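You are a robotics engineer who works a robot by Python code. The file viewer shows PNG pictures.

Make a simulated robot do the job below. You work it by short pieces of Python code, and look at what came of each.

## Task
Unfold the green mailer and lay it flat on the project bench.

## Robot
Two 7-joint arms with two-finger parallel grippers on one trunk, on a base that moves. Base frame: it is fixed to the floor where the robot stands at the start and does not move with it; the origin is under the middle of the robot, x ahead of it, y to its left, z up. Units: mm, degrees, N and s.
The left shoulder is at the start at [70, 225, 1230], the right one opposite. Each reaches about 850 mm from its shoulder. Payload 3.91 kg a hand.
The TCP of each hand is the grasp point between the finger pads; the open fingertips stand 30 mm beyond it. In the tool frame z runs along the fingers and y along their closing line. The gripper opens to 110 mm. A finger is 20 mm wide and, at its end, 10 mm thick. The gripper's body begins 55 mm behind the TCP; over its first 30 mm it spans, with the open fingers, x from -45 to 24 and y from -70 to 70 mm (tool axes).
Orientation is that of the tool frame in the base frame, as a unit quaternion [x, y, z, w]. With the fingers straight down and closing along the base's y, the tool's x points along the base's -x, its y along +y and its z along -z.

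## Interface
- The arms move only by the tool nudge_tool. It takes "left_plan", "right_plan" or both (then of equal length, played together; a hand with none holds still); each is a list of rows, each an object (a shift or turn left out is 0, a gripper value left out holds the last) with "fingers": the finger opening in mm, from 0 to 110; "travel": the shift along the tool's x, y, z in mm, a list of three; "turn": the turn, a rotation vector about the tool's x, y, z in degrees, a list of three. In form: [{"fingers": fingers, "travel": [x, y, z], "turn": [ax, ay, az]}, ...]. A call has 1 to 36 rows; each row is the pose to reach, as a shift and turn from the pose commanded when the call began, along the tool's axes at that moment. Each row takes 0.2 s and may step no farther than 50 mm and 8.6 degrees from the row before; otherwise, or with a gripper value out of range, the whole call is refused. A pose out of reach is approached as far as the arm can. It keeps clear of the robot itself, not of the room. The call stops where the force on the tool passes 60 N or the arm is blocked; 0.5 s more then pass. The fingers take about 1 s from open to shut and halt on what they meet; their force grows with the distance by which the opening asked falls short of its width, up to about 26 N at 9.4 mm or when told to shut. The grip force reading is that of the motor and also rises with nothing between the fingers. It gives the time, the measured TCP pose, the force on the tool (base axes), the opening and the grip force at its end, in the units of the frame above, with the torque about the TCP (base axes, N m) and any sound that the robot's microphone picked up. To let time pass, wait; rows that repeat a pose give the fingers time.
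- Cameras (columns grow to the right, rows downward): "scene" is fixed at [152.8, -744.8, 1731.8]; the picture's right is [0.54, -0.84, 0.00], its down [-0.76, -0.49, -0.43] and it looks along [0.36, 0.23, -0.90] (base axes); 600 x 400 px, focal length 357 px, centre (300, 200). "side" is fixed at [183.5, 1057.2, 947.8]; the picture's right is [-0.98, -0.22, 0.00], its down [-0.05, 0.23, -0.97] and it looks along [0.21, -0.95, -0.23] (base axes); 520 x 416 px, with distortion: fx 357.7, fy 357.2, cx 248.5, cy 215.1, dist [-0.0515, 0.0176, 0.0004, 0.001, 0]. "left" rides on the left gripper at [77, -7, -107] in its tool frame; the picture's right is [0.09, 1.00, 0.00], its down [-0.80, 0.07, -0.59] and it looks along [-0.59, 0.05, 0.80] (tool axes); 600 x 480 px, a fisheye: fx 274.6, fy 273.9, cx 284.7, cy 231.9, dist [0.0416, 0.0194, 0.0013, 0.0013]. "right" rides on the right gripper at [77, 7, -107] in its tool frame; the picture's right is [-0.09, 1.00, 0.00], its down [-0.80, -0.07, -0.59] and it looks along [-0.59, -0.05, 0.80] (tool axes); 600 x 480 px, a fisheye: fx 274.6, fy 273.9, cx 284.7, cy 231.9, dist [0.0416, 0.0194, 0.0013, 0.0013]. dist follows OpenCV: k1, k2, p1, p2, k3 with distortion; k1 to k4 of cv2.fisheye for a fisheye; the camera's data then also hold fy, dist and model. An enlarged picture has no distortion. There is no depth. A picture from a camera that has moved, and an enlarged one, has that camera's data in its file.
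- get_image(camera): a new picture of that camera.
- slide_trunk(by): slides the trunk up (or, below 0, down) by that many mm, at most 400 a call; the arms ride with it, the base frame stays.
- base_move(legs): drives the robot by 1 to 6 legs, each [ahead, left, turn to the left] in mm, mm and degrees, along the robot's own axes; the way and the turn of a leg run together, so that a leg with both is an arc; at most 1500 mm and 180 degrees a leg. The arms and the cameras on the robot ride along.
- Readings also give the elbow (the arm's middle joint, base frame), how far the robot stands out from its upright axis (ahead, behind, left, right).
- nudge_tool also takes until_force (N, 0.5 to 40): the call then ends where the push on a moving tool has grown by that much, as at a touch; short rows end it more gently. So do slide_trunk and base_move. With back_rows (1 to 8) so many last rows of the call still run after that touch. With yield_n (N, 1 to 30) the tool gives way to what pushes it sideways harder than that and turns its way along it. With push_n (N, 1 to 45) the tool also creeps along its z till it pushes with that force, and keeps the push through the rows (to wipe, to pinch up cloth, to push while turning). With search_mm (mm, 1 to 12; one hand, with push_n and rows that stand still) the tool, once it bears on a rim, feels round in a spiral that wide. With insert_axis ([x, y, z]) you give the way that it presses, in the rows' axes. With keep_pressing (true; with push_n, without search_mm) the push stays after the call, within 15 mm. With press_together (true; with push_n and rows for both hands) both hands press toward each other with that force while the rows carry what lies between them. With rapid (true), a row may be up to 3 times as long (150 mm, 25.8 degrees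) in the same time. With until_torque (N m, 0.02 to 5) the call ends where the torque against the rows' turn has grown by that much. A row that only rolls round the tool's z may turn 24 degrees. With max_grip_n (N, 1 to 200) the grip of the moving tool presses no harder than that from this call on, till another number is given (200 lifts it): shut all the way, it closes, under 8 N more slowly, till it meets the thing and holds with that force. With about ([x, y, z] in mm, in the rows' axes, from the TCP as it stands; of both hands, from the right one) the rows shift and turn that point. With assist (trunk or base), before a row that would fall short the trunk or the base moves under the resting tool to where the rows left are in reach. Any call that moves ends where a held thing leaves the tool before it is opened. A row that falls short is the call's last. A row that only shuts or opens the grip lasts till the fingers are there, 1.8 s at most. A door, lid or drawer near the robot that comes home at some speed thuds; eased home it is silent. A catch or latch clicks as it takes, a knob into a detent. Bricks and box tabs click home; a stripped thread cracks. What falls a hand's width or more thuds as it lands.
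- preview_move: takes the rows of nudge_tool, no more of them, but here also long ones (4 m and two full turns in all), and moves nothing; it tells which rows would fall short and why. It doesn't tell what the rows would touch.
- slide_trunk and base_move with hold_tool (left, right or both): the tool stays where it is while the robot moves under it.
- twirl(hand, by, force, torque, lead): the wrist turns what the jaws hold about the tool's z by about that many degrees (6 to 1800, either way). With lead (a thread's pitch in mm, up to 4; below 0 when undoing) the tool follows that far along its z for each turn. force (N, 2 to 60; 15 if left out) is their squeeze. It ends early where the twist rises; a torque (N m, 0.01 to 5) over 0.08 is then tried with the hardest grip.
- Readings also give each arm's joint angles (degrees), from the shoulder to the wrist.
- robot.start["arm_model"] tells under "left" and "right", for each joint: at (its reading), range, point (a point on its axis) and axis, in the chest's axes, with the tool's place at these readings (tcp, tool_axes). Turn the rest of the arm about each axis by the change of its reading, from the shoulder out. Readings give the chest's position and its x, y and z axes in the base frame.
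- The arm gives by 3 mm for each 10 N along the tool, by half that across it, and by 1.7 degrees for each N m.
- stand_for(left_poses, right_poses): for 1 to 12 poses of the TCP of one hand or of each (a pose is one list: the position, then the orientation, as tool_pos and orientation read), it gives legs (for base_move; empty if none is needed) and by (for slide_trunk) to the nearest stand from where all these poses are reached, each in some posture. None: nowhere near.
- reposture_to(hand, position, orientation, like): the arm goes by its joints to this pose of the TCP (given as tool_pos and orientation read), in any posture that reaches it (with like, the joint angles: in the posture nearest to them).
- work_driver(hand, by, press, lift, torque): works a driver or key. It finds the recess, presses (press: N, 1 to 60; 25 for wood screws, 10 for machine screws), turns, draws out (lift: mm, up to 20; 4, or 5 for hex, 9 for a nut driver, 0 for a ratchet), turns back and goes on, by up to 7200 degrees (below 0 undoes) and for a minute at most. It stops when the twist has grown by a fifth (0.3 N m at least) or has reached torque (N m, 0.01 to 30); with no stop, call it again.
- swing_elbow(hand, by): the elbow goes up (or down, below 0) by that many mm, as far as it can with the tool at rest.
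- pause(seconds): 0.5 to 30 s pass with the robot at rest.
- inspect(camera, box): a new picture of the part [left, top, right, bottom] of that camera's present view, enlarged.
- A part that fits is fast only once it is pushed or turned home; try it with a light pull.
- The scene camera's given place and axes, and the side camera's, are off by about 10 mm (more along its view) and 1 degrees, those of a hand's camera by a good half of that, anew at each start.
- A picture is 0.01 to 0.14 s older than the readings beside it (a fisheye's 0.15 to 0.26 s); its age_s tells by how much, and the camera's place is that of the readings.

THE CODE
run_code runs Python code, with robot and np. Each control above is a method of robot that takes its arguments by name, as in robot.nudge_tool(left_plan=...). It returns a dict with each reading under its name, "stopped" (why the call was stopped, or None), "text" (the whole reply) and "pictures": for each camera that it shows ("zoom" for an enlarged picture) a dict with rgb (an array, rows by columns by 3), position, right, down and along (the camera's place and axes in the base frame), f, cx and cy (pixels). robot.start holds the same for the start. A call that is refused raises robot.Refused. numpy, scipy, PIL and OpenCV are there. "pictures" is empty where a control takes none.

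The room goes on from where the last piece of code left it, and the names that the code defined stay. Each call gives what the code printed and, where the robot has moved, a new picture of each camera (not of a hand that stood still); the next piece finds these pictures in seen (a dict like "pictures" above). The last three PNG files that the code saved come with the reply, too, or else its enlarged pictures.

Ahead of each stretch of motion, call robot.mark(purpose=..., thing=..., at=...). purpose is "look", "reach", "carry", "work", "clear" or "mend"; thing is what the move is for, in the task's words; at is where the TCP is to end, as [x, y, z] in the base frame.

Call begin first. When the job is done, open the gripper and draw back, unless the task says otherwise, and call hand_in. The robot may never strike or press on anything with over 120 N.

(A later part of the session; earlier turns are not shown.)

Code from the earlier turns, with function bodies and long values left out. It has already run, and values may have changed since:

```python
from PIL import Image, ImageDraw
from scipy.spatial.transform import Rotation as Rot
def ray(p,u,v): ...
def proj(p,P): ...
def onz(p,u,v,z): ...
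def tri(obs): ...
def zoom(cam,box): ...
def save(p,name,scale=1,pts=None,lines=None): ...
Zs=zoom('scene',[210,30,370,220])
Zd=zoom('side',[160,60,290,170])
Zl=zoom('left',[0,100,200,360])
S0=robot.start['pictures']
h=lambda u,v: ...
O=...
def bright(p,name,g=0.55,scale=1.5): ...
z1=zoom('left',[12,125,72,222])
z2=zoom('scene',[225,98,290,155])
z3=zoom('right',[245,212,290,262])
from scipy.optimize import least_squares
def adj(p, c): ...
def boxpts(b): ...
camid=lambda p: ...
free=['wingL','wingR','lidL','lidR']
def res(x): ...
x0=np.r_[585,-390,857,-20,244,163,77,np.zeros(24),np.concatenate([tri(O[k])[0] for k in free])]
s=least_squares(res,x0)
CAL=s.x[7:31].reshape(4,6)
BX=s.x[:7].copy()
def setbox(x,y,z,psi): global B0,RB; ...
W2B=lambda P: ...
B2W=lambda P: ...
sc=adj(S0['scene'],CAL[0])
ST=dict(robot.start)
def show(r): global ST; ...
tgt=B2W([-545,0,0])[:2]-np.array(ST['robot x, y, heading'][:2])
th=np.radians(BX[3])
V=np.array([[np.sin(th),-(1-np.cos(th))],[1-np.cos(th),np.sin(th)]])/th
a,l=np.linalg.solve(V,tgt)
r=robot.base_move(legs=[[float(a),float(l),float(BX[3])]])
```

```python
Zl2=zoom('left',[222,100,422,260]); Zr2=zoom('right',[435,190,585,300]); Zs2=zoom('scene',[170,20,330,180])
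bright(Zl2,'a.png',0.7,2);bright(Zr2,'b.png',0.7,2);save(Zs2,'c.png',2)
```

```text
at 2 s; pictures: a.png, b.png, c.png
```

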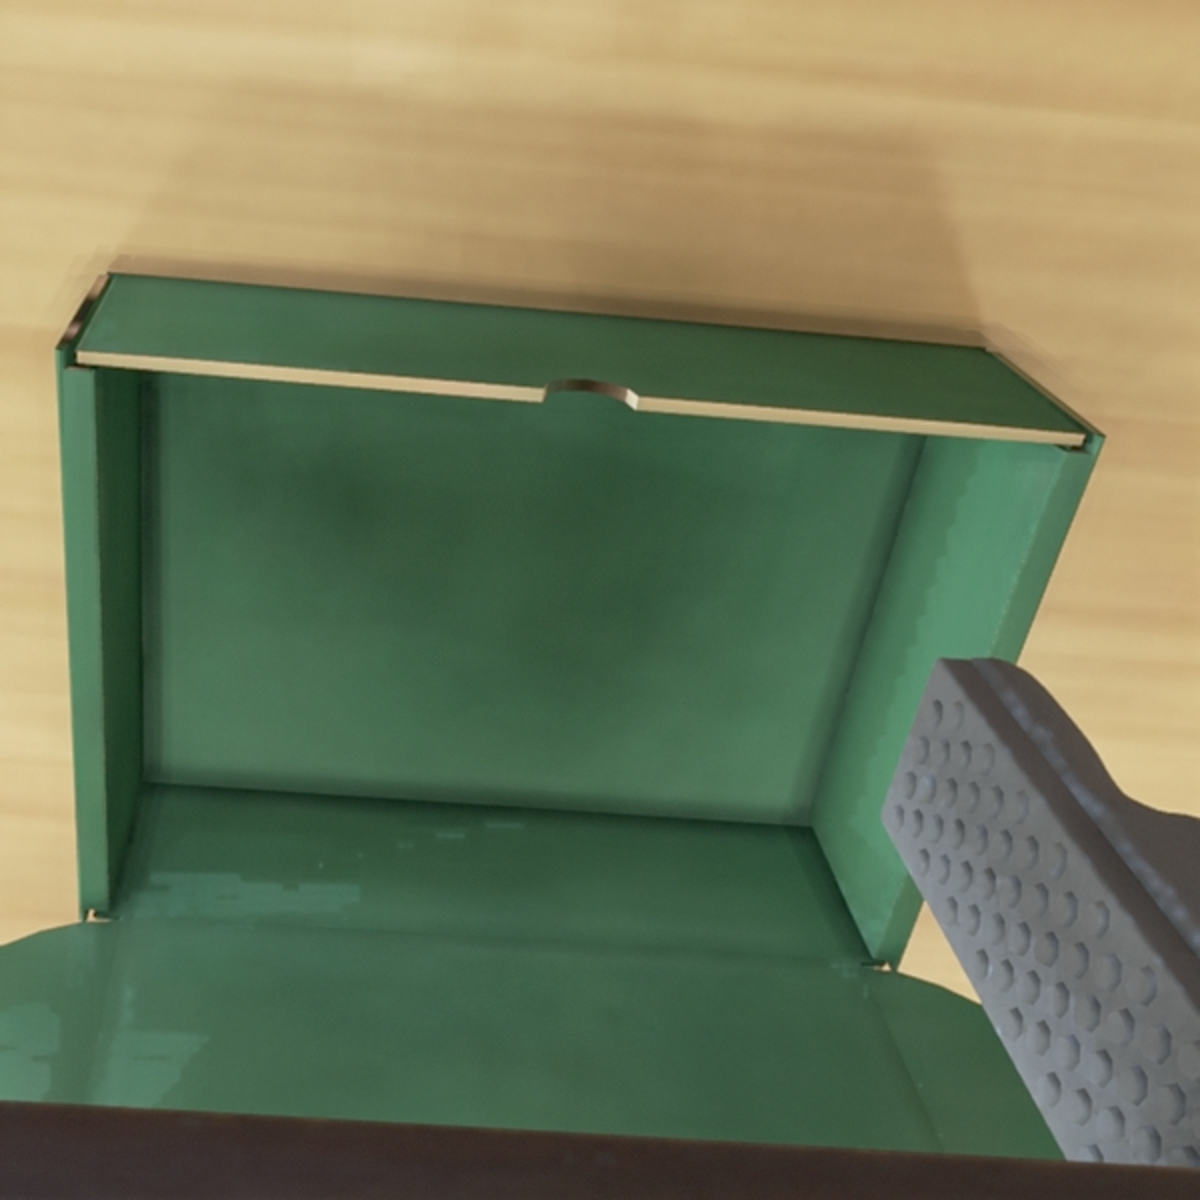

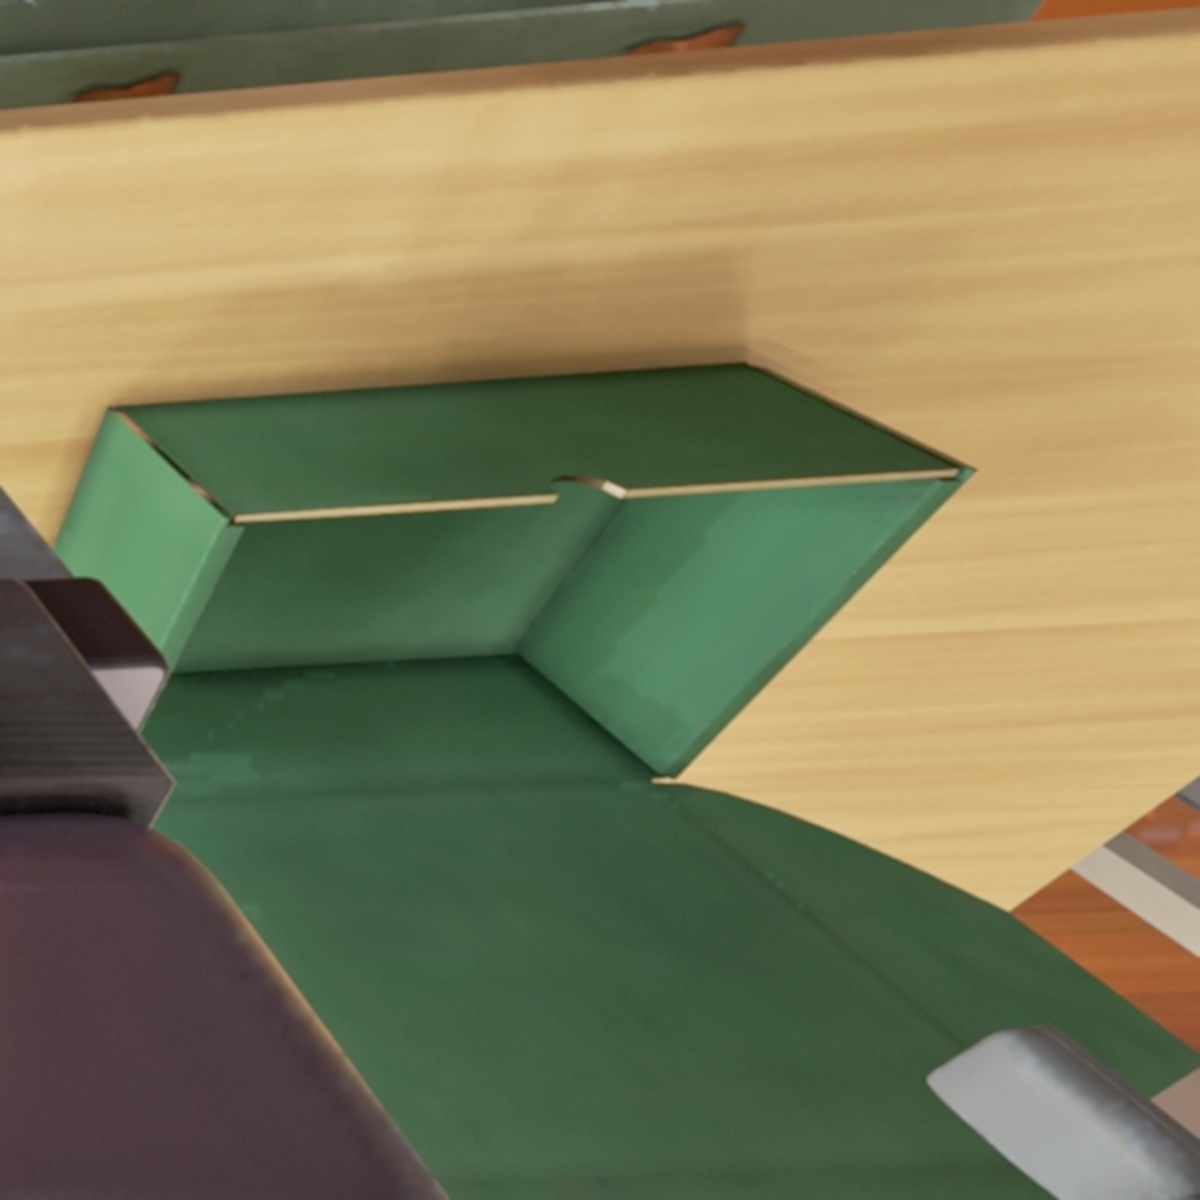

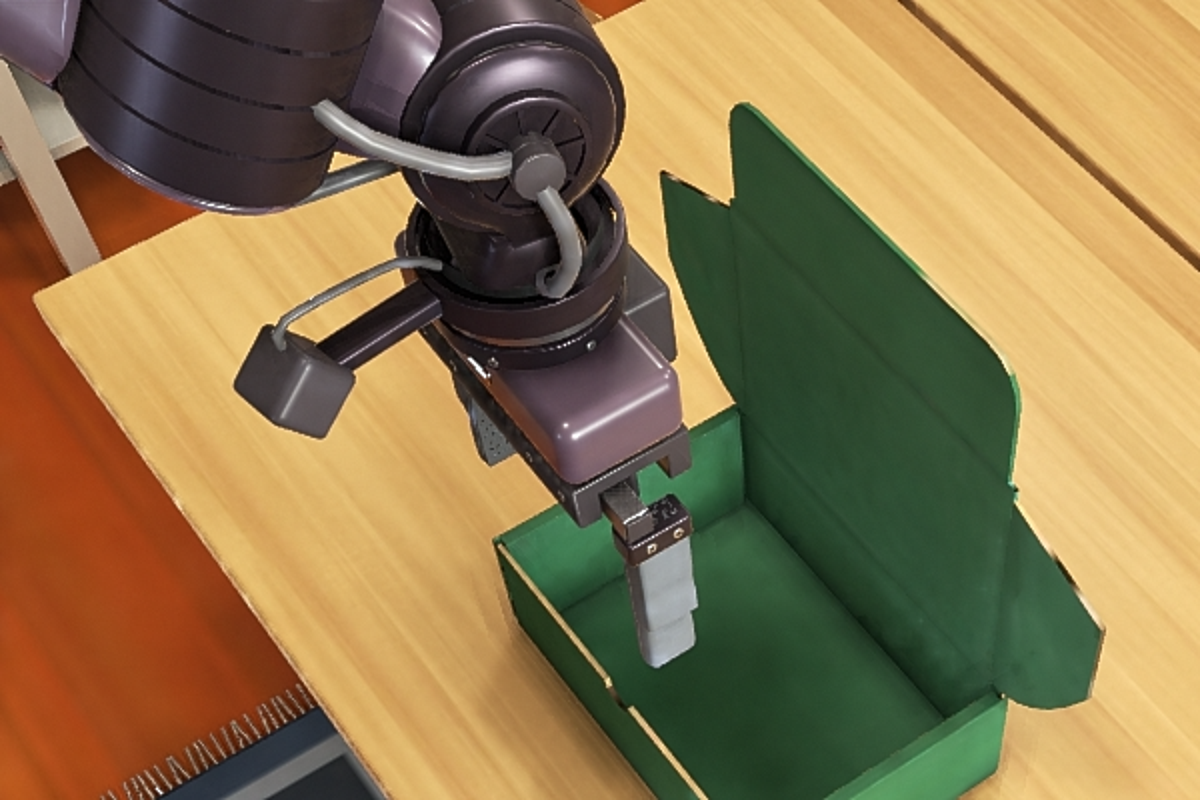

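```python
Fl=zoom('left',[160,140,420,260]); Fr=zoom('right',[160,140,420,260])
def crop(p,box,name,scale):
    im=Image.fromarray(np.array(p['rgb']).astype(np.uint8)).crop(box);im=im.resize((im.width*scale,im.height*scale),Image.BICUBIC);im.save(name)
def tool(hd,r=None):
    r=r or ST
    return np.array(r[hd+'_tool_pos'],float),Rot.from_quat(r[hd+'_orientation']).as_matrix()
for hd,p,n in (('left',Fl,'a.png'),('right',Fr,'b.png')):
    t,R=tool(hd);pts=[t+R@[x,y,30] for x in(-10,10) for y in(-54.9,54.9)]
    print(proj(p,pts)*2);save(p,n,2,pts=pts)
```

```text
[[169.8 643.9]
 [942.9 701.5]
 [151.1 510.8]
 [984.6 577.7]]
[[192.1 699.5]
 [968.  642.4]
 [149.6 575.3]
 [986.6 508.8]]
at 2 s; pictures: a.png, b.png
```

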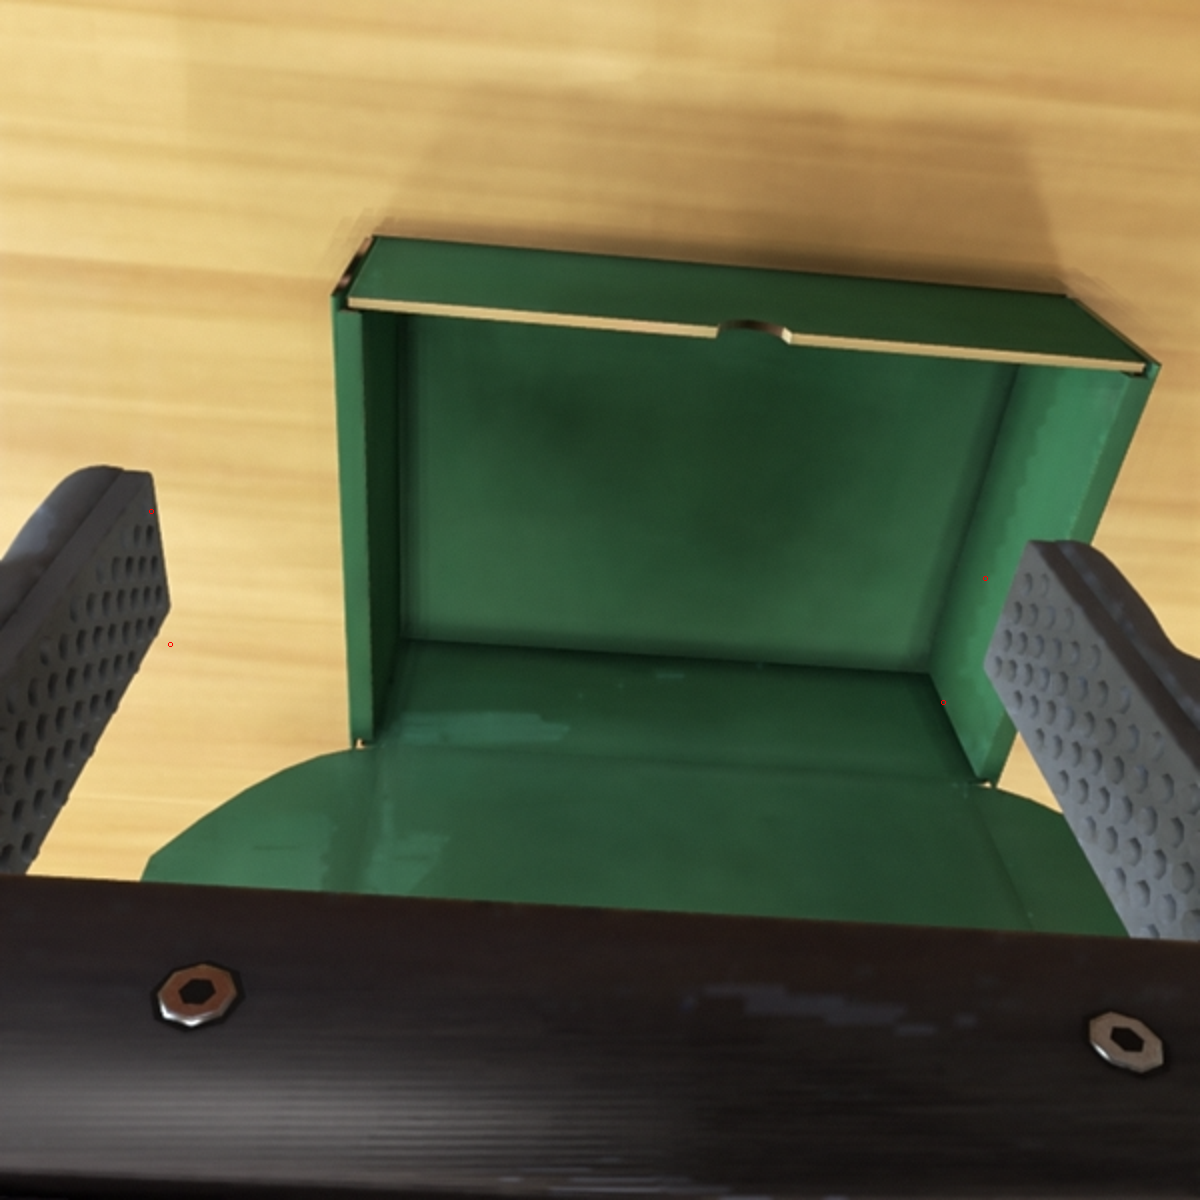

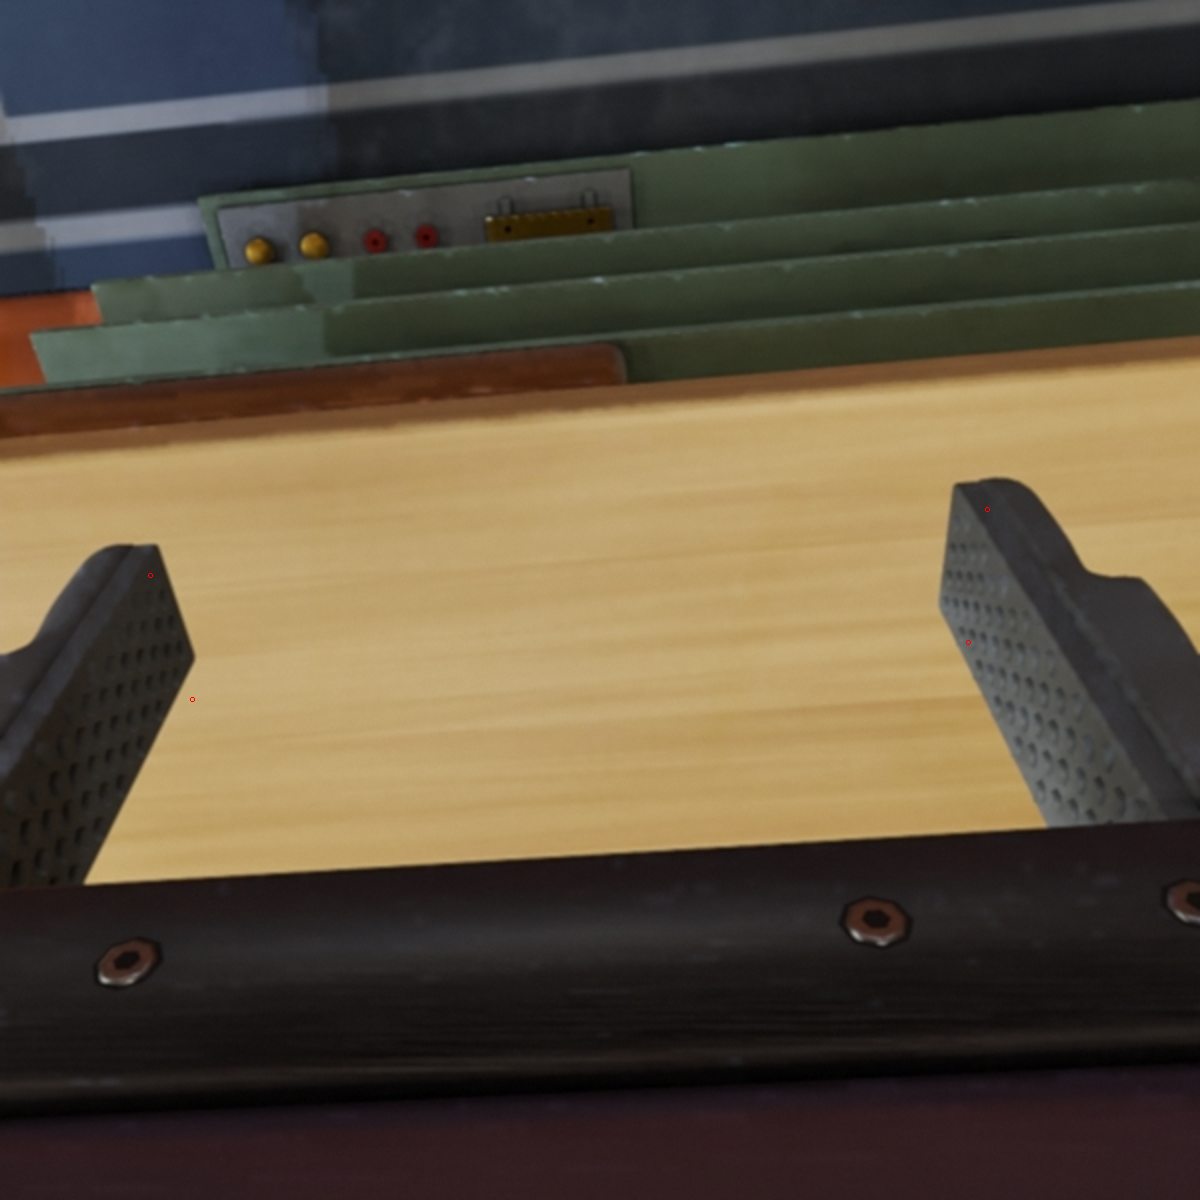

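```python
OBS=[]
for k,o in O.items():
    for p,u,v in o: OBS.append((k,camid(p),p,u,v))
for k,(u,v) in dict(FRb=(106,273),FRt=(56,347),FLb=(992,349),FLt=(1106,435),BRt=(81,920),BLt=(897,969),notch=(590,402),iBR=(143,783),iBL=(813,826)).items(): OBS.append((k,2,Zl2,*h(u,v)))
for k,(u,v) in dict(FRb=(108,408),FRt=(222,516),FLb=(752,364),FLt=(977,469),BLt=(677,779),notch=(590,495),iBL=(520,655)).items(): OBS.append((k,3,Zr2,*h(u,v)))
OBS.append(('iBL',0,Zs,*h(555,381)));OBS.append(('iBR',2,Zl,264,237))
tl,Rl=tool('left');tr,Rr=tool('right')
FIX=[]
for (x,y),(u,v) in {(-1,-1):(171,606),(-1,1):(984,667),(1,-1):(151,472),(1,1):(1031,542)}.items(): FIX.append((tl,Rl,x,y,2,Fl,*h(u,v)))
for (x,y),(u,v) in {(-1,-1):(196,658),(-1,1):(939,603),(1,-1):(157,545),(1,1):(955,484)}.items(): FIX.append((tr,Rr,x,y,3,Fr,*h(u,v)))
def boxpts2(b,wi):
    P=boxpts(b);x,y,z,psi,L,W,H=b;R=Rot.from_euler('z',psi,degrees=True).as_matrix()
    P['iBR']=R@[W/2-3,-L/2+wi,3]+[x,y,z];P['iBL']=R@[W/2-3,L/2-wi,3]+[x,y,z]
    return P
def res(x,verbose=False):
    b=x[:7];C=x[7:31].reshape(4,6);wi,hw=x[31:33];F=x[33:].reshape(-1,3)
    P=boxpts2(b,wi);P.update({k:F[i] for i,k in enumerate(free)})
    r=[]
    for k,c,p,u,v in OBS:
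        q=adj(p,C[c]);d=np.linalg.norm(P[k]-q['position']);e=(proj(q,P[k])[0]-[u,v])*d/p['f']
        if verbose and np.abs(e).max()>2: print(k,c,e)
        r+=list(e/1.5)
    for t,R,sx,sy,c,p,u,v in FIX:
        q=adj(p,C[c]);X=t+R@[sx*hw,sy*54.9,30];d=np.linalg.norm(X-q['position']);e=(proj(q,X)[0]-[u,v])*d/p['f']
        if verbose: print('tip',c,e)
        r+=list(e/0.5)
    r+=list((C/np.array([[7,7,12,.7,.7,.7]]*2+[[4,4,6,.5,.5,.5]]*2)).ravel())
    return np.array(r)
x0=np.r_[s.x[:31],12,10,s.x[31:]]
s2=least_squares(res,x0,loss='soft_l1');print(s2.x[:7],s2.x[31:33],s2.cost);CAL=s2.x[7:31].reshape(4,6);print(np.round(CAL,2).tolist());res(s2.x,True)
BX=s2.x[:7].copy();setbox(*BX[:4]);print(W2B(s2.x[33:].reshape(-1,3)))
CI={'scene':0,'side':1,'left':2,'right':3}
def Z(cam,box): return adj(zoom(cam,box),CAL[CI[cam]])
def I(cam): return adj(robot.get_image(camera=cam)['pictures'][cam],CAL[CI[cam]])
```

```text
[ 582.7 -387.9  853.5  -20.8  244.6  161.1   75.9] [8.8 9.3] 30.78184691063114
[[-7.41, 3.81, 15.52, 0.32, -0.27, 0.3], [-1.51, 8.36, -11.25, -0.39, 0.65, -0.45], [-3.39, 3.77, 8.08, -0.03, 0.13, 0.45], [3.52, 5.56, -7.26, -0.07, -0.54, -0.29]]
FRb 2 [-4.4 -1.7]
FRb 3 [-2.3 -0.9]
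FRt 2 [1.8 2.5]
FRt 3 [-2.  -1.7]
notch 0 [ 0.6 -2.4]
FRt 2 [2.6 1.8]
BRt 2 [2.4 0.2]
FLb 3 [-1.  -2.4]
BLt 3 [2.7 0.9]
iBL 0 [ 0.9 -2.6]
tip 2 [-0.2  0.3]
tip 2 [ 0.2 -0.4]
tip 2 [-0.1  0.3]
tip 2 [-0.3 -0.3]
tip 3 [0.1 0. ]
tip 3 [0.1 0.3]
tip 3 [0.3 0. ]
tip 3 [-0.1 -0.1]
[[  81.1  175.2  201.6]
 [  80.6 -178.   200.2]
 [  80.4  110.6  226.4]
 [  80.4 -112.5  231.4]]
at 2 s; pictures: none, as the robot has not moved
```

```python
from scipy.interpolate import PchipInterpolator, CubicSpline
from scipy.spatial.transform import Slerp
RD=np.diag([-1.,1,-1])
def ori(rx=0,ry=0,rz=0):
    # box-frame orientation: fingers down, yaw about tool axis first, then tilt about Y, then about X
    return (Rot.from_euler('x',rx,degrees=True)*Rot.from_euler('y',ry,degrees=True)*Rot.from_euler('z',rz,degrees=True)).as_matrix()@RD
CMD={}
def meas(hd):
    t,R=tool(hd);R=RB.T@R;return W2B(t)+30*R[:,2],R
def sync(hd,f=None):
    p,R=meas(hd);CMD[hd]=(p,R,ST[hd+'_opening'] if f is None else f)
for hd in('left','right'):sync(hd,110)
def rows(hd,poses):
    p0,R0,f0=CMD[hd];t0=p0-30*R0[:,2];out=[]
    for p,R,f in poses:
        d={'travel':(R0.T@(np.array(p)-30*R[:,2]-t0)).round(2).tolist(),'turn':np.degrees(Rot.from_matrix(R0.T@R).as_rotvec()).round(2).tolist()}
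        if f is not None:d['fingers']=float(np.clip(round(f,1),0,110))
        out.append(d)
    return out
def dense(hd,wps,start=None):
    W=[start or CMD[hd]]+list(wps)
    P=np.array([w[0] for w in W],float);Rs=Rot.from_matrix([w[1] for w in W])
    F=[];last=W[0][2]
    for w in W:
        last=w[2] if w[2] is not None else last;F.append(last)
    ang=np.degrees((Rs[:-1].inv()*Rs[1:]).magnitude())
    s=np.r_[0,np.cumsum(np.maximum(np.maximum(np.linalg.norm(np.diff(P,axis=0),axis=1),ang*5.5),1))]
    pc=PchipInterpolator(s,P);sl=Slerp(s,Rs)
    return s[-1],lambda u:(pc(u*s[-1]),sl(min(u*s[-1],s[-1])).as_matrix(),float(np.interp(u*s[-1],s,F)))
def ease(n,k=0.5):
    u=np.arange(1,n+1)/n;return u-k*np.sin(2*np.pi*u)/(2*np.pi)
def paths(step=28,k=0.5,n=None,**w):
    D={hd:dense(hd,x) for hd,x in w.items()}
    n=n or min(36,max(2,int(np.ceil(max(d[0] for d in D.values())/step))))
    return {hd:[d[1](u) for u in ease(n,k)] for hd,d in D.items()}
def prev(P):
    r=robot.preview_move(**{hd+'_plan':rows(hd,x) for hd,x in P.items()});print(r['text']);return r
LOG=[]
def run(P,**kw):
    r=robot.nudge_tool(**{hd+'_plan':rows(hd,x) for hd,x in P.items()},**kw);show(r);LOG.append({k:v for k,v in r.items() if k!='pictures'})
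    for hd,x in P.items():
        f=x[-1][2] if x[-1][2] is not None else CMD[hd][2]
        if r['stopped'] or any(k in kw for k in('push_n','yield_n')): sync(hd,f)
        else: CMD[hd]=(np.array(x[-1][0],float),x[-1][1],f)
    return r
def mark(purpose,thing,P):
    p,R,f=list(P.values())[0][-1];robot.mark(purpose=purpose,thing=thing,at=B2W(np.array(p)-30*R[:,2]).round().tolist())
# arm model
AM=robot.start['arm_model']
def fk(hd,q,pts=False):
    m=AM[hd];R=np.eye(3);t=np.zeros(3);J=[]
    for i in range(7):
        a=np.array(m['axis'][i]);p=np.array(m['point'][i]);J.append(R@p+t)
        Ri=Rot.from_rotvec(a/np.linalg.norm(a)*np.radians(q[i]-m['at'][i])).as_matrix()
        t=R@(p-Ri@p)+t;R=R@Ri
    C=np.array(ST['chest axes']).T;c=np.array(ST['chest position'])
    T=W2B(C@(R@np.array(m['tcp'])+t)+c);Rt=RB.T@C@R@np.array(m['tool_axes']).T
    return (T,Rt,W2B(np.array(J)@C.T+c)) if pts else (T,Rt)
for hd in('left','right'):
    T,R,J=fk(hd,ST[hd+'_joint angles'],True);print(T,W2B(ST[hd+'_tool_pos']),np.round(R,2).tolist(),J)
def ik(hd,p,R,q0,w=0.02):
    lo,hi=np.array(AM[hd]['range']).T
    def f(q):
        T,Rt=fk(hd,q);return np.r_[T+30*Rt[:,2]-p,200*Rot.from_matrix(Rt@R.T).as_rotvec(),w*(q-q0)]
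    s=least_squares(f,np.clip(q0,lo+1.1,hi-1.1),bounds=(lo+1,hi-1));return s.x,np.linalg.norm(s.fun[:6])
P={'left':[(np.array([0,117,120]),ori(),45),(np.array([0,117,66]),ori(),45),(np.array([0,117,70]),ori(-30),20),(np.array([0,117,75]),ori(-65),20)],
   'right':[(np.array([0,-117,120]),ori(),45),(np.array([0,-117,66]),ori(),45),(np.array([0,-117,70]),ori(30),20),(np.array([0,-117,75]),ori(65),20)]}
print(ori(30)[:,2])
prev(P)
for hd in P:
    q=np.array(ST[hd+'_joint angles'])
    for p,R,f in P[hd]:
        q,e=ik(hd,p,R,q);print(hd,q,round(e,1),fk(hd,q,True)[2][3])
```

```text
[-94.1 -66.1 306.6] [-108.5  -56.9  316.9] [[-1.0, 0.0, -0.01], [0.0, 1.0, 0.01], [0.01, 0.01, -1.0]] [[-460.1  137.7  378. ]
 [-460.1  207.7  378.7]
 [-415.1  201.3  456.4]
 [-300.1  170.6  630.7]
 [-154.7  -56.6  536.5]
 [ -92.3  -68.   496.6]
 [ -92.8  -67.5  441.6]]
[-251.9 -430.9  267.7] [-265.5 -421.5  279.1] [[-1.0, 0.0, -0.01], [0.0, 1.0, 0.01], [0.01, 0.01, -1.0]] [[-460.3 -172.3  374.6]
 [-460.4 -242.3  373.9]
 [-489.5 -313.5  420.5]
 [-538.8 -483.3  535.5]
 [-268.6 -392.2  518.1]
 [-249.6 -432.3  457.6]
 [-250.3 -432.   402.6]]
[ 0.   0.5 -0.9]
left hand would fall short: row 1, 2, 3, 4 (row 1: joint 3, 7 at its end (1 is at the shoulder); short by 118.0 mm and 0.0 degrees; another posture of the arm reaches the last pose; with assist the robot looks for a place from which the rows are in reach)
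right hand would fall short: row 1, 2, 3, 4 (row 1: joint 1, 2 at its end (1 is at the shoulder); short by 69.0 mm and 0.0 degrees; another posture of the arm reaches the last pose; with assist the robot looks for a place from which the rows are in reach)
left [ 136.     8.  -146.   102.2  -38.4   28.9 -171. ] 56.2 [-238.1  236.   579.6]
left [ 128.1    7.1 -146.   100.1  -38.9   22.7 -171. ] 57.3 [-212.2  231.5  547.3]
left [ 124.8   26.4 -146.   100.1  -21.9   26.3 -171. ] 87.0 [-223.9  329.3  519.7]
left [  90.8   40.  -146.    67.    48.3   59.9 -171. ] 28.3 [-222.9  392.   364.5]
right [-65.  146.   64.7  99.6 -66.5  16.  156. ] 41.1 [-221.  -396.2  470.7]
right [-65.  146.   55.5 101.9 -55.4  13.1 157.7] 50.3 [-220.6 -397.5  467.7]
right [-65.  144.   44.   94.3 -29.3  31.5 157.2] 0.0 [-225.9 -408.5  461.9]
right [-65.  139.9  19.6  94.2  27.2  38.8 171. ] 28.0 [-239.6 -431.4  450.6]
at 2 s; pictures: scene, side
```

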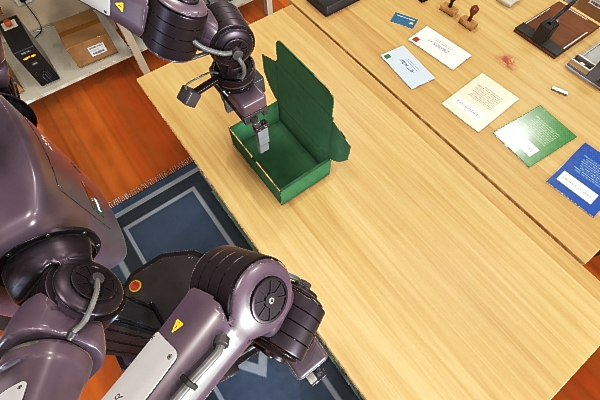

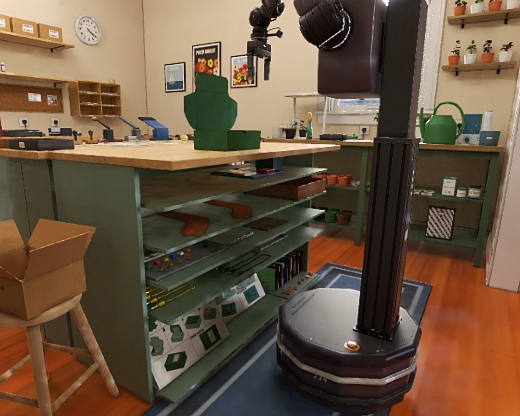

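```python
_fk=fk
OFF={hd:W2B(ST[hd+'_tool_pos'])-_fk(hd,ST[hd+'_joint angles'])[0] for hd in('left','right')};print(OFF)
def fk(hd,q,pts=False):
    o=_fk(hd,q,pts);return (o[0]+OFF[hd],o[1])+((o[2]+OFF[hd],) if pts else ())
def ikc(hd,p,R,q0):
    lo,hi=np.array(AM[hd]['range']).T;mid=(lo+hi)/2;hw=(hi-lo)/2
    def f(q):
        T,Rt=fk(hd,q);return np.r_[T+30*Rt[:,2]-p,200*Rot.from_matrix(Rt@R.T).as_rotvec(),1.0*((q-mid)/hw)**3]
    s=least_squares(f,np.clip(q0,lo+1.1,hi-1.1),bounds=(lo+1,hi-1),max_nfev=150);return s.x,np.linalg.norm(s.fun[:6]),np.min(np.minimum(s.x-lo,hi-s.x))
rng=np.random.default_rng(0)
SOL={}
for hd,sg in(('left',1),('right',-1)):
    lo,hi=np.array(AM[hd]['range']).T;sols=[]
    for i in range(25):
        q,e,m=ikc(hd,np.array([0,117*sg,66]),ori(),rng.uniform(lo,hi))
        if e<1 and not any(np.abs(q-x).max()<25 for x in sols): sols.append(q);print(hd,q,round(m),fk(hd,q,True)[2][3])
    SOL[hd]=sols
```

```text
{'left': array([-14.4,   9.2,  10.3]), 'right': array([-13.6,   9.3,  11.5])}
left [ 104.5   21.8 -117.3   81.   -69.4   16.2  149.2] 15 [-195.2  311.2  448.6]
right [ 105.    19.3 -118.    80.3  -69.8   16.7  150.6] 14 [-191.6 -316.1  446.2]
at 2 s; pictures: none, as the robot has not moved
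```

```python
def chk(hd,poses,q):
    for p,R in poses:
        q,e,m=ikc(hd,np.array(p,float),R,q);J=fk(hd,q,True)[2];print(hd,p,q,'err',round(e,1),'margin',round(m),'elb',J[3])
for rz in(0,180):
    print('rz',rz)
    q=SOL['left'][0].copy();q[6]-=rz
    chk('left',[((0,117,66),ori(0,0,rz)),((0,117,70),ori(-30,0,rz)),((0,117,75),ori(-65,0,rz)),((0,75,100),ori(0,0,rz)),((0,200,3),ori(0,0,rz)),((0,290,3),ori(0,0,rz)),((-130,0,3),ori(0,0,rz)),((-120,160,3),ori(0,0,rz)),((120,160,3),ori(0,-15,rz)),((160,0,3),ori(0,-25,rz)),((250,0,3),ori(0,-45,rz))],q)
print(ori(0,-25)[:,2])
```

```text
rz 0
left (0, 117, 66) [ 104.4   21.8 -117.3   81.   -69.4   16.2  149.2] err 0.0 margin 15 elb [-195.2  311.2  448.6]
left (0, 117, 70) [ 87.7  44.3 -96.5  84.5 -60.5  21.6 134.1] err 0.0 margin 24 elb [-246.1  412.1  376.7]
left (0, 117, 75) [ 62.9  50.  -75.9  74.  -50.4  46.3 118.9] err 0.0 margin 34 elb [-288.6  435.2  298.6]
left (0, 75, 100) [ 109.1   15.4 -118.    79.5  -69.9   21.7  153.7] err 0.0 margin 14 elb [-192.5  278.4  473.4]
left (0, 200, 3) [  94.2   32.9 -113.8   79.   -68.5    7.4  136.9] err 0.0 margin 15 elb [-212.5  364.2  398.3]
left (0, 290, 3) [  94.1   42.9 -114.    77.2  -68.9    7.6  125.2] err 0.0 margin 15 elb [-242.2  407.7  396.6]
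left (-130, 0, 3) [  86.4   14.5 -101.7   95.7  -77.    -5.3  171. ] err 0.0 margin 1 elb [-180.3  273.2  363.3]
left (-120, 160, 3) [  95.2   41.  -113.5  108.7  -68.8   -3.   156.5] err 0.0 margin 15 elb [-235.9  399.4  401.8]
left (120, 160, 3) [ 81.9  21.9 -94.1  55.3 -66.2 -10.2 122.1] err 0.0 margin 18 elb [-192.3  310.6  344.5]
left (160, 0, 3) [ 57.5  -2.5 -41.2  42.7 -43.4 -61.7  77.8] err 0.0 margin 20 elb [-216.1  192.   237.3]
left (250, 0, 3) [ 61.5  -7.5 -54.7  25.8 -11.5 -40.1  62.6] err 0.0 margin 15 elb [-211.3  162.8  254.2]
rz 180
left (0, 117, 66) [ 107.4   20.5 -122.2   82.1  -65.4   19.2  -28.6] err 0.0 margin 19 elb [-196.5  305.1  462.1]
left (0, 117, 70) [  91.4   44.1 -102.1   85.4  -56.7   23.7  -43.7] err 0.0 margin 27 elb [-245.2  411.4  389.4]
left (0, 117, 75) [ 66.9  51.2 -83.4  75.6 -43.5  48.5 -56.3] err 0.0 margin 41 elb [-287.5  439.2  311.4]
left (0, 75, 100) [ 112.4   13.9 -123.3   80.9  -65.    25.2  -23.5] err 0.0 margin 19 elb [-195.9  271.5  488.2]
left (0, 200, 3) [  96.6   32.  -117.9   79.7  -65.9    9.6  -41.5] err 0.0 margin 18 elb [-211.1  360.7  408.2]
left (0, 290, 3) [  95.7   42.5 -116.8   77.7  -67.4    8.9  -53.9] err 0.0 margin 17 elb [-241.1  406.   402.2]
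left (-130, 0, 3) [  99.9    9.9 -117.7   98.6  -62.3    5.2   -2.2] err 0.0 margin 22 elb [-178.2  250.7  427.9]
left (-120, 160, 3) [  98.9   39.6 -118.3  109.2  -65.6   -1.2  -22.2] err 0.0 margin 18 elb [-233.1  394.2  416. ]
left (120, 160, 3) [  85.9   21.3 -102.8   56.8  -62.9   -4.4  -53.4] err 0.0 margin 21 elb [-189.3  307.9  361.1]
left (160, 0, 3) [ 62.9  -1.7 -50.7  38.9 -50.8 -53.8 -90. ] err 0.0 margin 21 elb [-203.9  193.7  260.2]
left (250, 0, 3) [  64.4   -7.2  -62.6   24.1  -17.   -37.5 -106.9] err 0.0 margin 16 elb [-205.8  163.   265.5]
[ 0.4  0.  -0.9]
at 2 s; pictures: none, as the robot has not moved
```

```python
GO={}
for hd,sg in(('left',1),('right',-1)):
    p=np.array([-25,130*sg,150.]);q,e,m=ikc(hd,p,ori(),SOL[hd][0]);GO[hd]=(p,q);print(hd,q,e,m)
    q0=np.array(ST[hd+'_joint angles'])
    for u in np.linspace(0,1,11):
        T,R,J=fk(hd,q0+(q-q0)*u,True);print(round(u,1),'tip',T+30*R[:,2],'cam',T+R@[85,0,-107],'wrist',J[5],'elb',J[3])
```

```text
left [ 119.8   25.6 -121.7   92.   -70.2   25.6  153.7] 0.0047522362255374385 13.775782468044326
0.0 tip [-108.8  -56.5  286.9] cam [-192.5  -57.6  424.7] wrist [-106.7  -58.8  507. ] elb [-314.5  179.8  641. ]
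0.1 tip [-95.1 -47.6 279.8] cam [-164.1  -93.8  418. ] wrist [-94.6 -42.6 499.8] elb [-300.5  194.9  633.4]
0.2 tip [-81.7 -36.4 271.3] cam [-109.7 -110.2  411.8] wrist [-82.9 -25.7 491.1] elb [-287.4  210.2  624.4]
0.3 tip [-68.9 -22.8 261.2] cam [-45.5 -94.7 403.6] wrist [-71.8  -8.1 480.7] elb [-275.2  225.4  614.1]
0.4 tip [-57.1  -7.  249.4] cam [  8.4 -46.8 391.3] wrist [-61.4  10.1 468.8] elb [-264.1  240.7  602.6]
0.5 tip [-46.6  11.1 236.1] cam [ 35.1  21.6 374.8] wrist [-51.9  29.  455.4] elb [-254.2  255.9  590. ]
0.6 tip [-37.7  31.2 221.3] cam [ 27.7  91.5 355.8] wrist [-43.6  48.4 440.6] elb [-245.7  271.   576.5]
0.7 tip [-30.8  53.4 205. ] cam [ -8.  143.3 336.9] wrist [-36.6  68.3 424.5] elb [-238.5  285.9  562.2]
0.8 tip [-26.2  77.3 187.6] cam [-55.5 165.  319.7] wrist [-31.1  88.5 407.3] elb [-232.9  300.7  547.3]
0.9 tip [-24.2 102.9 169.1] cam [-94.9 156.6 303.7] wrist [-27.2 109.1 389.1] elb [-228.8  315.3  531.8]
1.0 tip [-25. 130. 150.] cam [-110.  130.  287.] wrist [-25.  130.  370.1] elb [-226.3  329.6  516. ]
right [ 120.2   22.7 -122.    91.3  -70.4   26.3  155.3] 0.004893164259961128 13.644177517781955
0.0 tip [-265.8 -421.3  249.1] cam [-349.2 -422.1  387.1] wrist [-263.2 -423.   469.1] elb [-552.4 -474.   546.9]
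0.1 tip [-240.1 -400.   222.8] cam [-331.3 -421.2  354.1] wrist [-250.7 -446.9  437.5] elb [-545.4 -504.   493.8]
0.2 tip [-210.1 -366.9  199.9] cam [-304.2 -407.7  324.2] wrist [-226.2 -451.9  402.1] elb [-521.6 -523.8  444.2]
0.3 tip [-179.4 -323.6  182.2] cam [-271.4 -382.   301. ] wrist [-192.2 -437.2  370.1] elb [-483.5 -532.8  403.6]
0.4 tip [-151.9 -273.4  170. ] cam [-237.3 -345.8  285.9] wrist [-153.7 -404.6  346.5] elb [-435.2 -530.9  376.5]
0.5 tip [-130.1 -221.5  161.5] cam [-206.  -302.3  278.5] wrist [-116.7 -358.3  333.2] elb [-381.9 -518.4  365.6]
0.6 tip [-114.  -174.1  154.4] cam [-180.4 -255.8  276.5] wrist [ -85.8 -304.4  329.3] elb [-329.5 -496.2  371.5]
0.7 tip [-100.8 -137.5  146.8] cam [-160.8 -211.1  277.1] wrist [ -62.9 -249.4  332.4] elb [-283.4 -465.3  392.9]
0.8 tip [ -85.  -116.7  139.7] cam [-145.1 -173.   278.3] wrist [ -47.2 -199.4  340. ] elb [-248.2 -427.   426.8]
0.9 tip [ -60.8 -114.4  137.9] cam [-129.5 -145.3  280.4] wrist [ -35.6 -158.9  351.8] elb [-227.3 -383.   468.9]
1.0 tip [ -25. -130.  150.] cam [-110. -130.  287.] wrist [ -25.1 -130.   370. ] elb [-222.2 -334.7  514.2]
at 2 s; pictures: none, as the robot has not moved
```

```python
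def repost(hd,p,R,like):
    t=B2W(np.array(p)-30*R[:,2]);qq=Rot.from_matrix(RB@R).as_quat()
    r=robot.reposture_to(hand=hd,position=t.tolist(),orientation=qq.tolist(),like=[float(x) for x in like]);show(r)
    CMD[hd]=(np.array(p,float),R,CMD[hd][2]);return r
for hd,sg in(('left',1),('right',-1)):
    p=np.array([-15,120*sg,135.]);q,e,m=ikc(hd,p,ori(),GO[hd][1])
    robot.mark(purpose='reach',thing=hd+' side wall of the green mailer',at=B2W(p+[0,0,30]).round().tolist())
    r=repost(hd,p,ori(),q)
    if r['stopped']:break
```

```text
t 9.6 stopped: None
left tcp [-15.8 120.2 165.1] tip [-15.8 120.1 135.1] F [ 0.9 -1.  -0.8] M [0.02, -0.02, 0.01] open 109.6 0.0 
    q [117.5, 22.5, -122.1, 88.8, -69.4, 25.6, 153.8] elb [-223.1  320.9  497. ]
right tcp [-264.5 -419.1  280.2] tip [-264.4 -419.2  250.2] F [-0.1 -0.1 -0.4] M [0.02, 0.01, 0.01] open 109.8 0.1 
    q [32.6, 128.2, -17.2, 130.3, -83.2, 36.9, 116.0] elb [-556.2 -467.5  537.5]
[]
t 14.3 stopped: None
left tcp [-15.1 121.3 165.1] tip [-15.  121.1 135.1] F [-0.2  0.5  0.4] M [-0.0, 0.01, -0.02] open 109.6 0.0 
    q [117.9, 22.7, -121.9, 89.3, -69.6, 25.7, 154.0] elb [-222.8  321.4  498.4]
right tcp [ -15.5 -119.9  165.3] tip [ -15.5 -119.9  135.3] F [-0.3 -0.4 -0.3] M [0.01, 0.01, 0.01] open 109.8 0.0 
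    q [116.3, 22.2, -119.5, 88.4, -71.5, 24.5, 154.0] elb [-219.4 -323.9  496.8]
[]
at 14 s; pictures: scene, right, left, side
```

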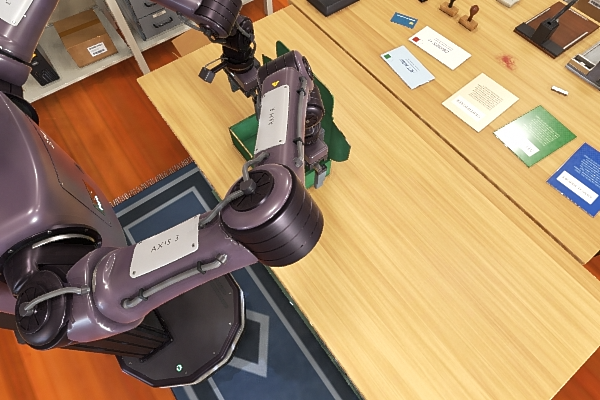

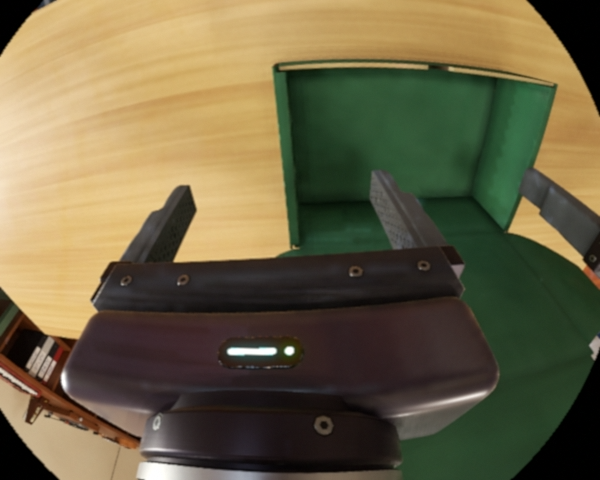

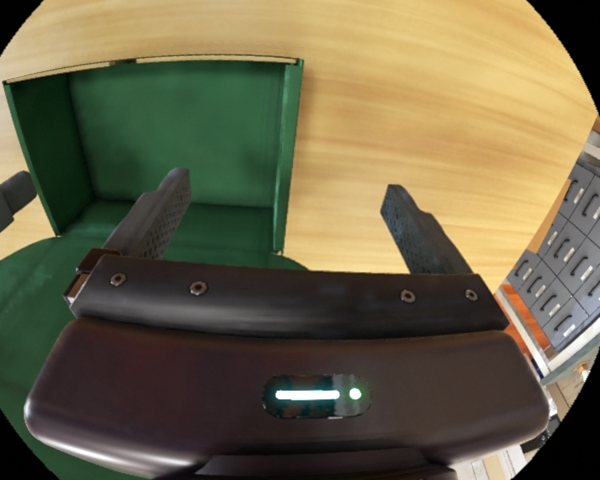

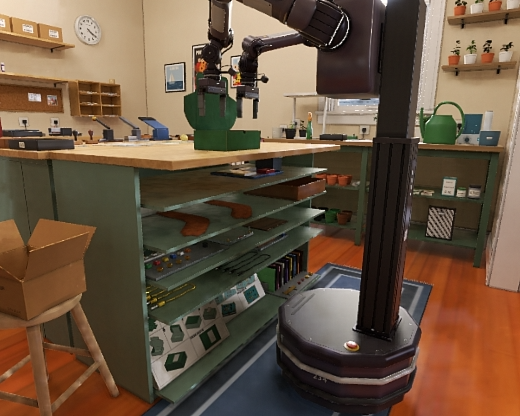

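```python
def wire():
    L,W,H=BX[4:7];c=[(-W/2,-L/2),(-W/2,L/2),(W/2,L/2),(W/2,-L/2),(-W/2,-L/2)]
    return [B2W([(x,y,H) for x,y in c]),B2W([(x,y,0) for x,y in c])]
A1=Z('left',[180,45,400,265]);A2=Z('right',[180,45,400,265])
A3=Z('left',[0,60,170,250]);A4=Z('right',[420,55,580,245])
def bright(p,name,g=0.6,scale=1.5,**kw):
    a=np.array(p['rgb']).astype(float)/255
    q=dict(p);q['rgb']=(255*np.clip(a**g,0,1)).astype(np.uint8)
    save(q,name,scale,**kw)
bright(A1,'a.png',scale=2);bright(A2,'b.png',scale=2)
def pair(ps,name,g=0.6,scale=1.5):
    ims=[(255*(np.array(p['rgb'])/255.)**g).astype(np.uint8) for p in ps];H=max(i.shape[0] for i in ims)
    im=Image.fromarray(np.concatenate([np.pad(i,((0,H-i.shape[0]),(0,0),(0,0))) for i in ims],1));im.resize((int(im.width*scale),int(im.height*scale)),Image.BICUBIC).save(name)
pair([A3,A4],'c.png')
```

```text
at 14 s; pictures: a.png, b.png, c.png
```

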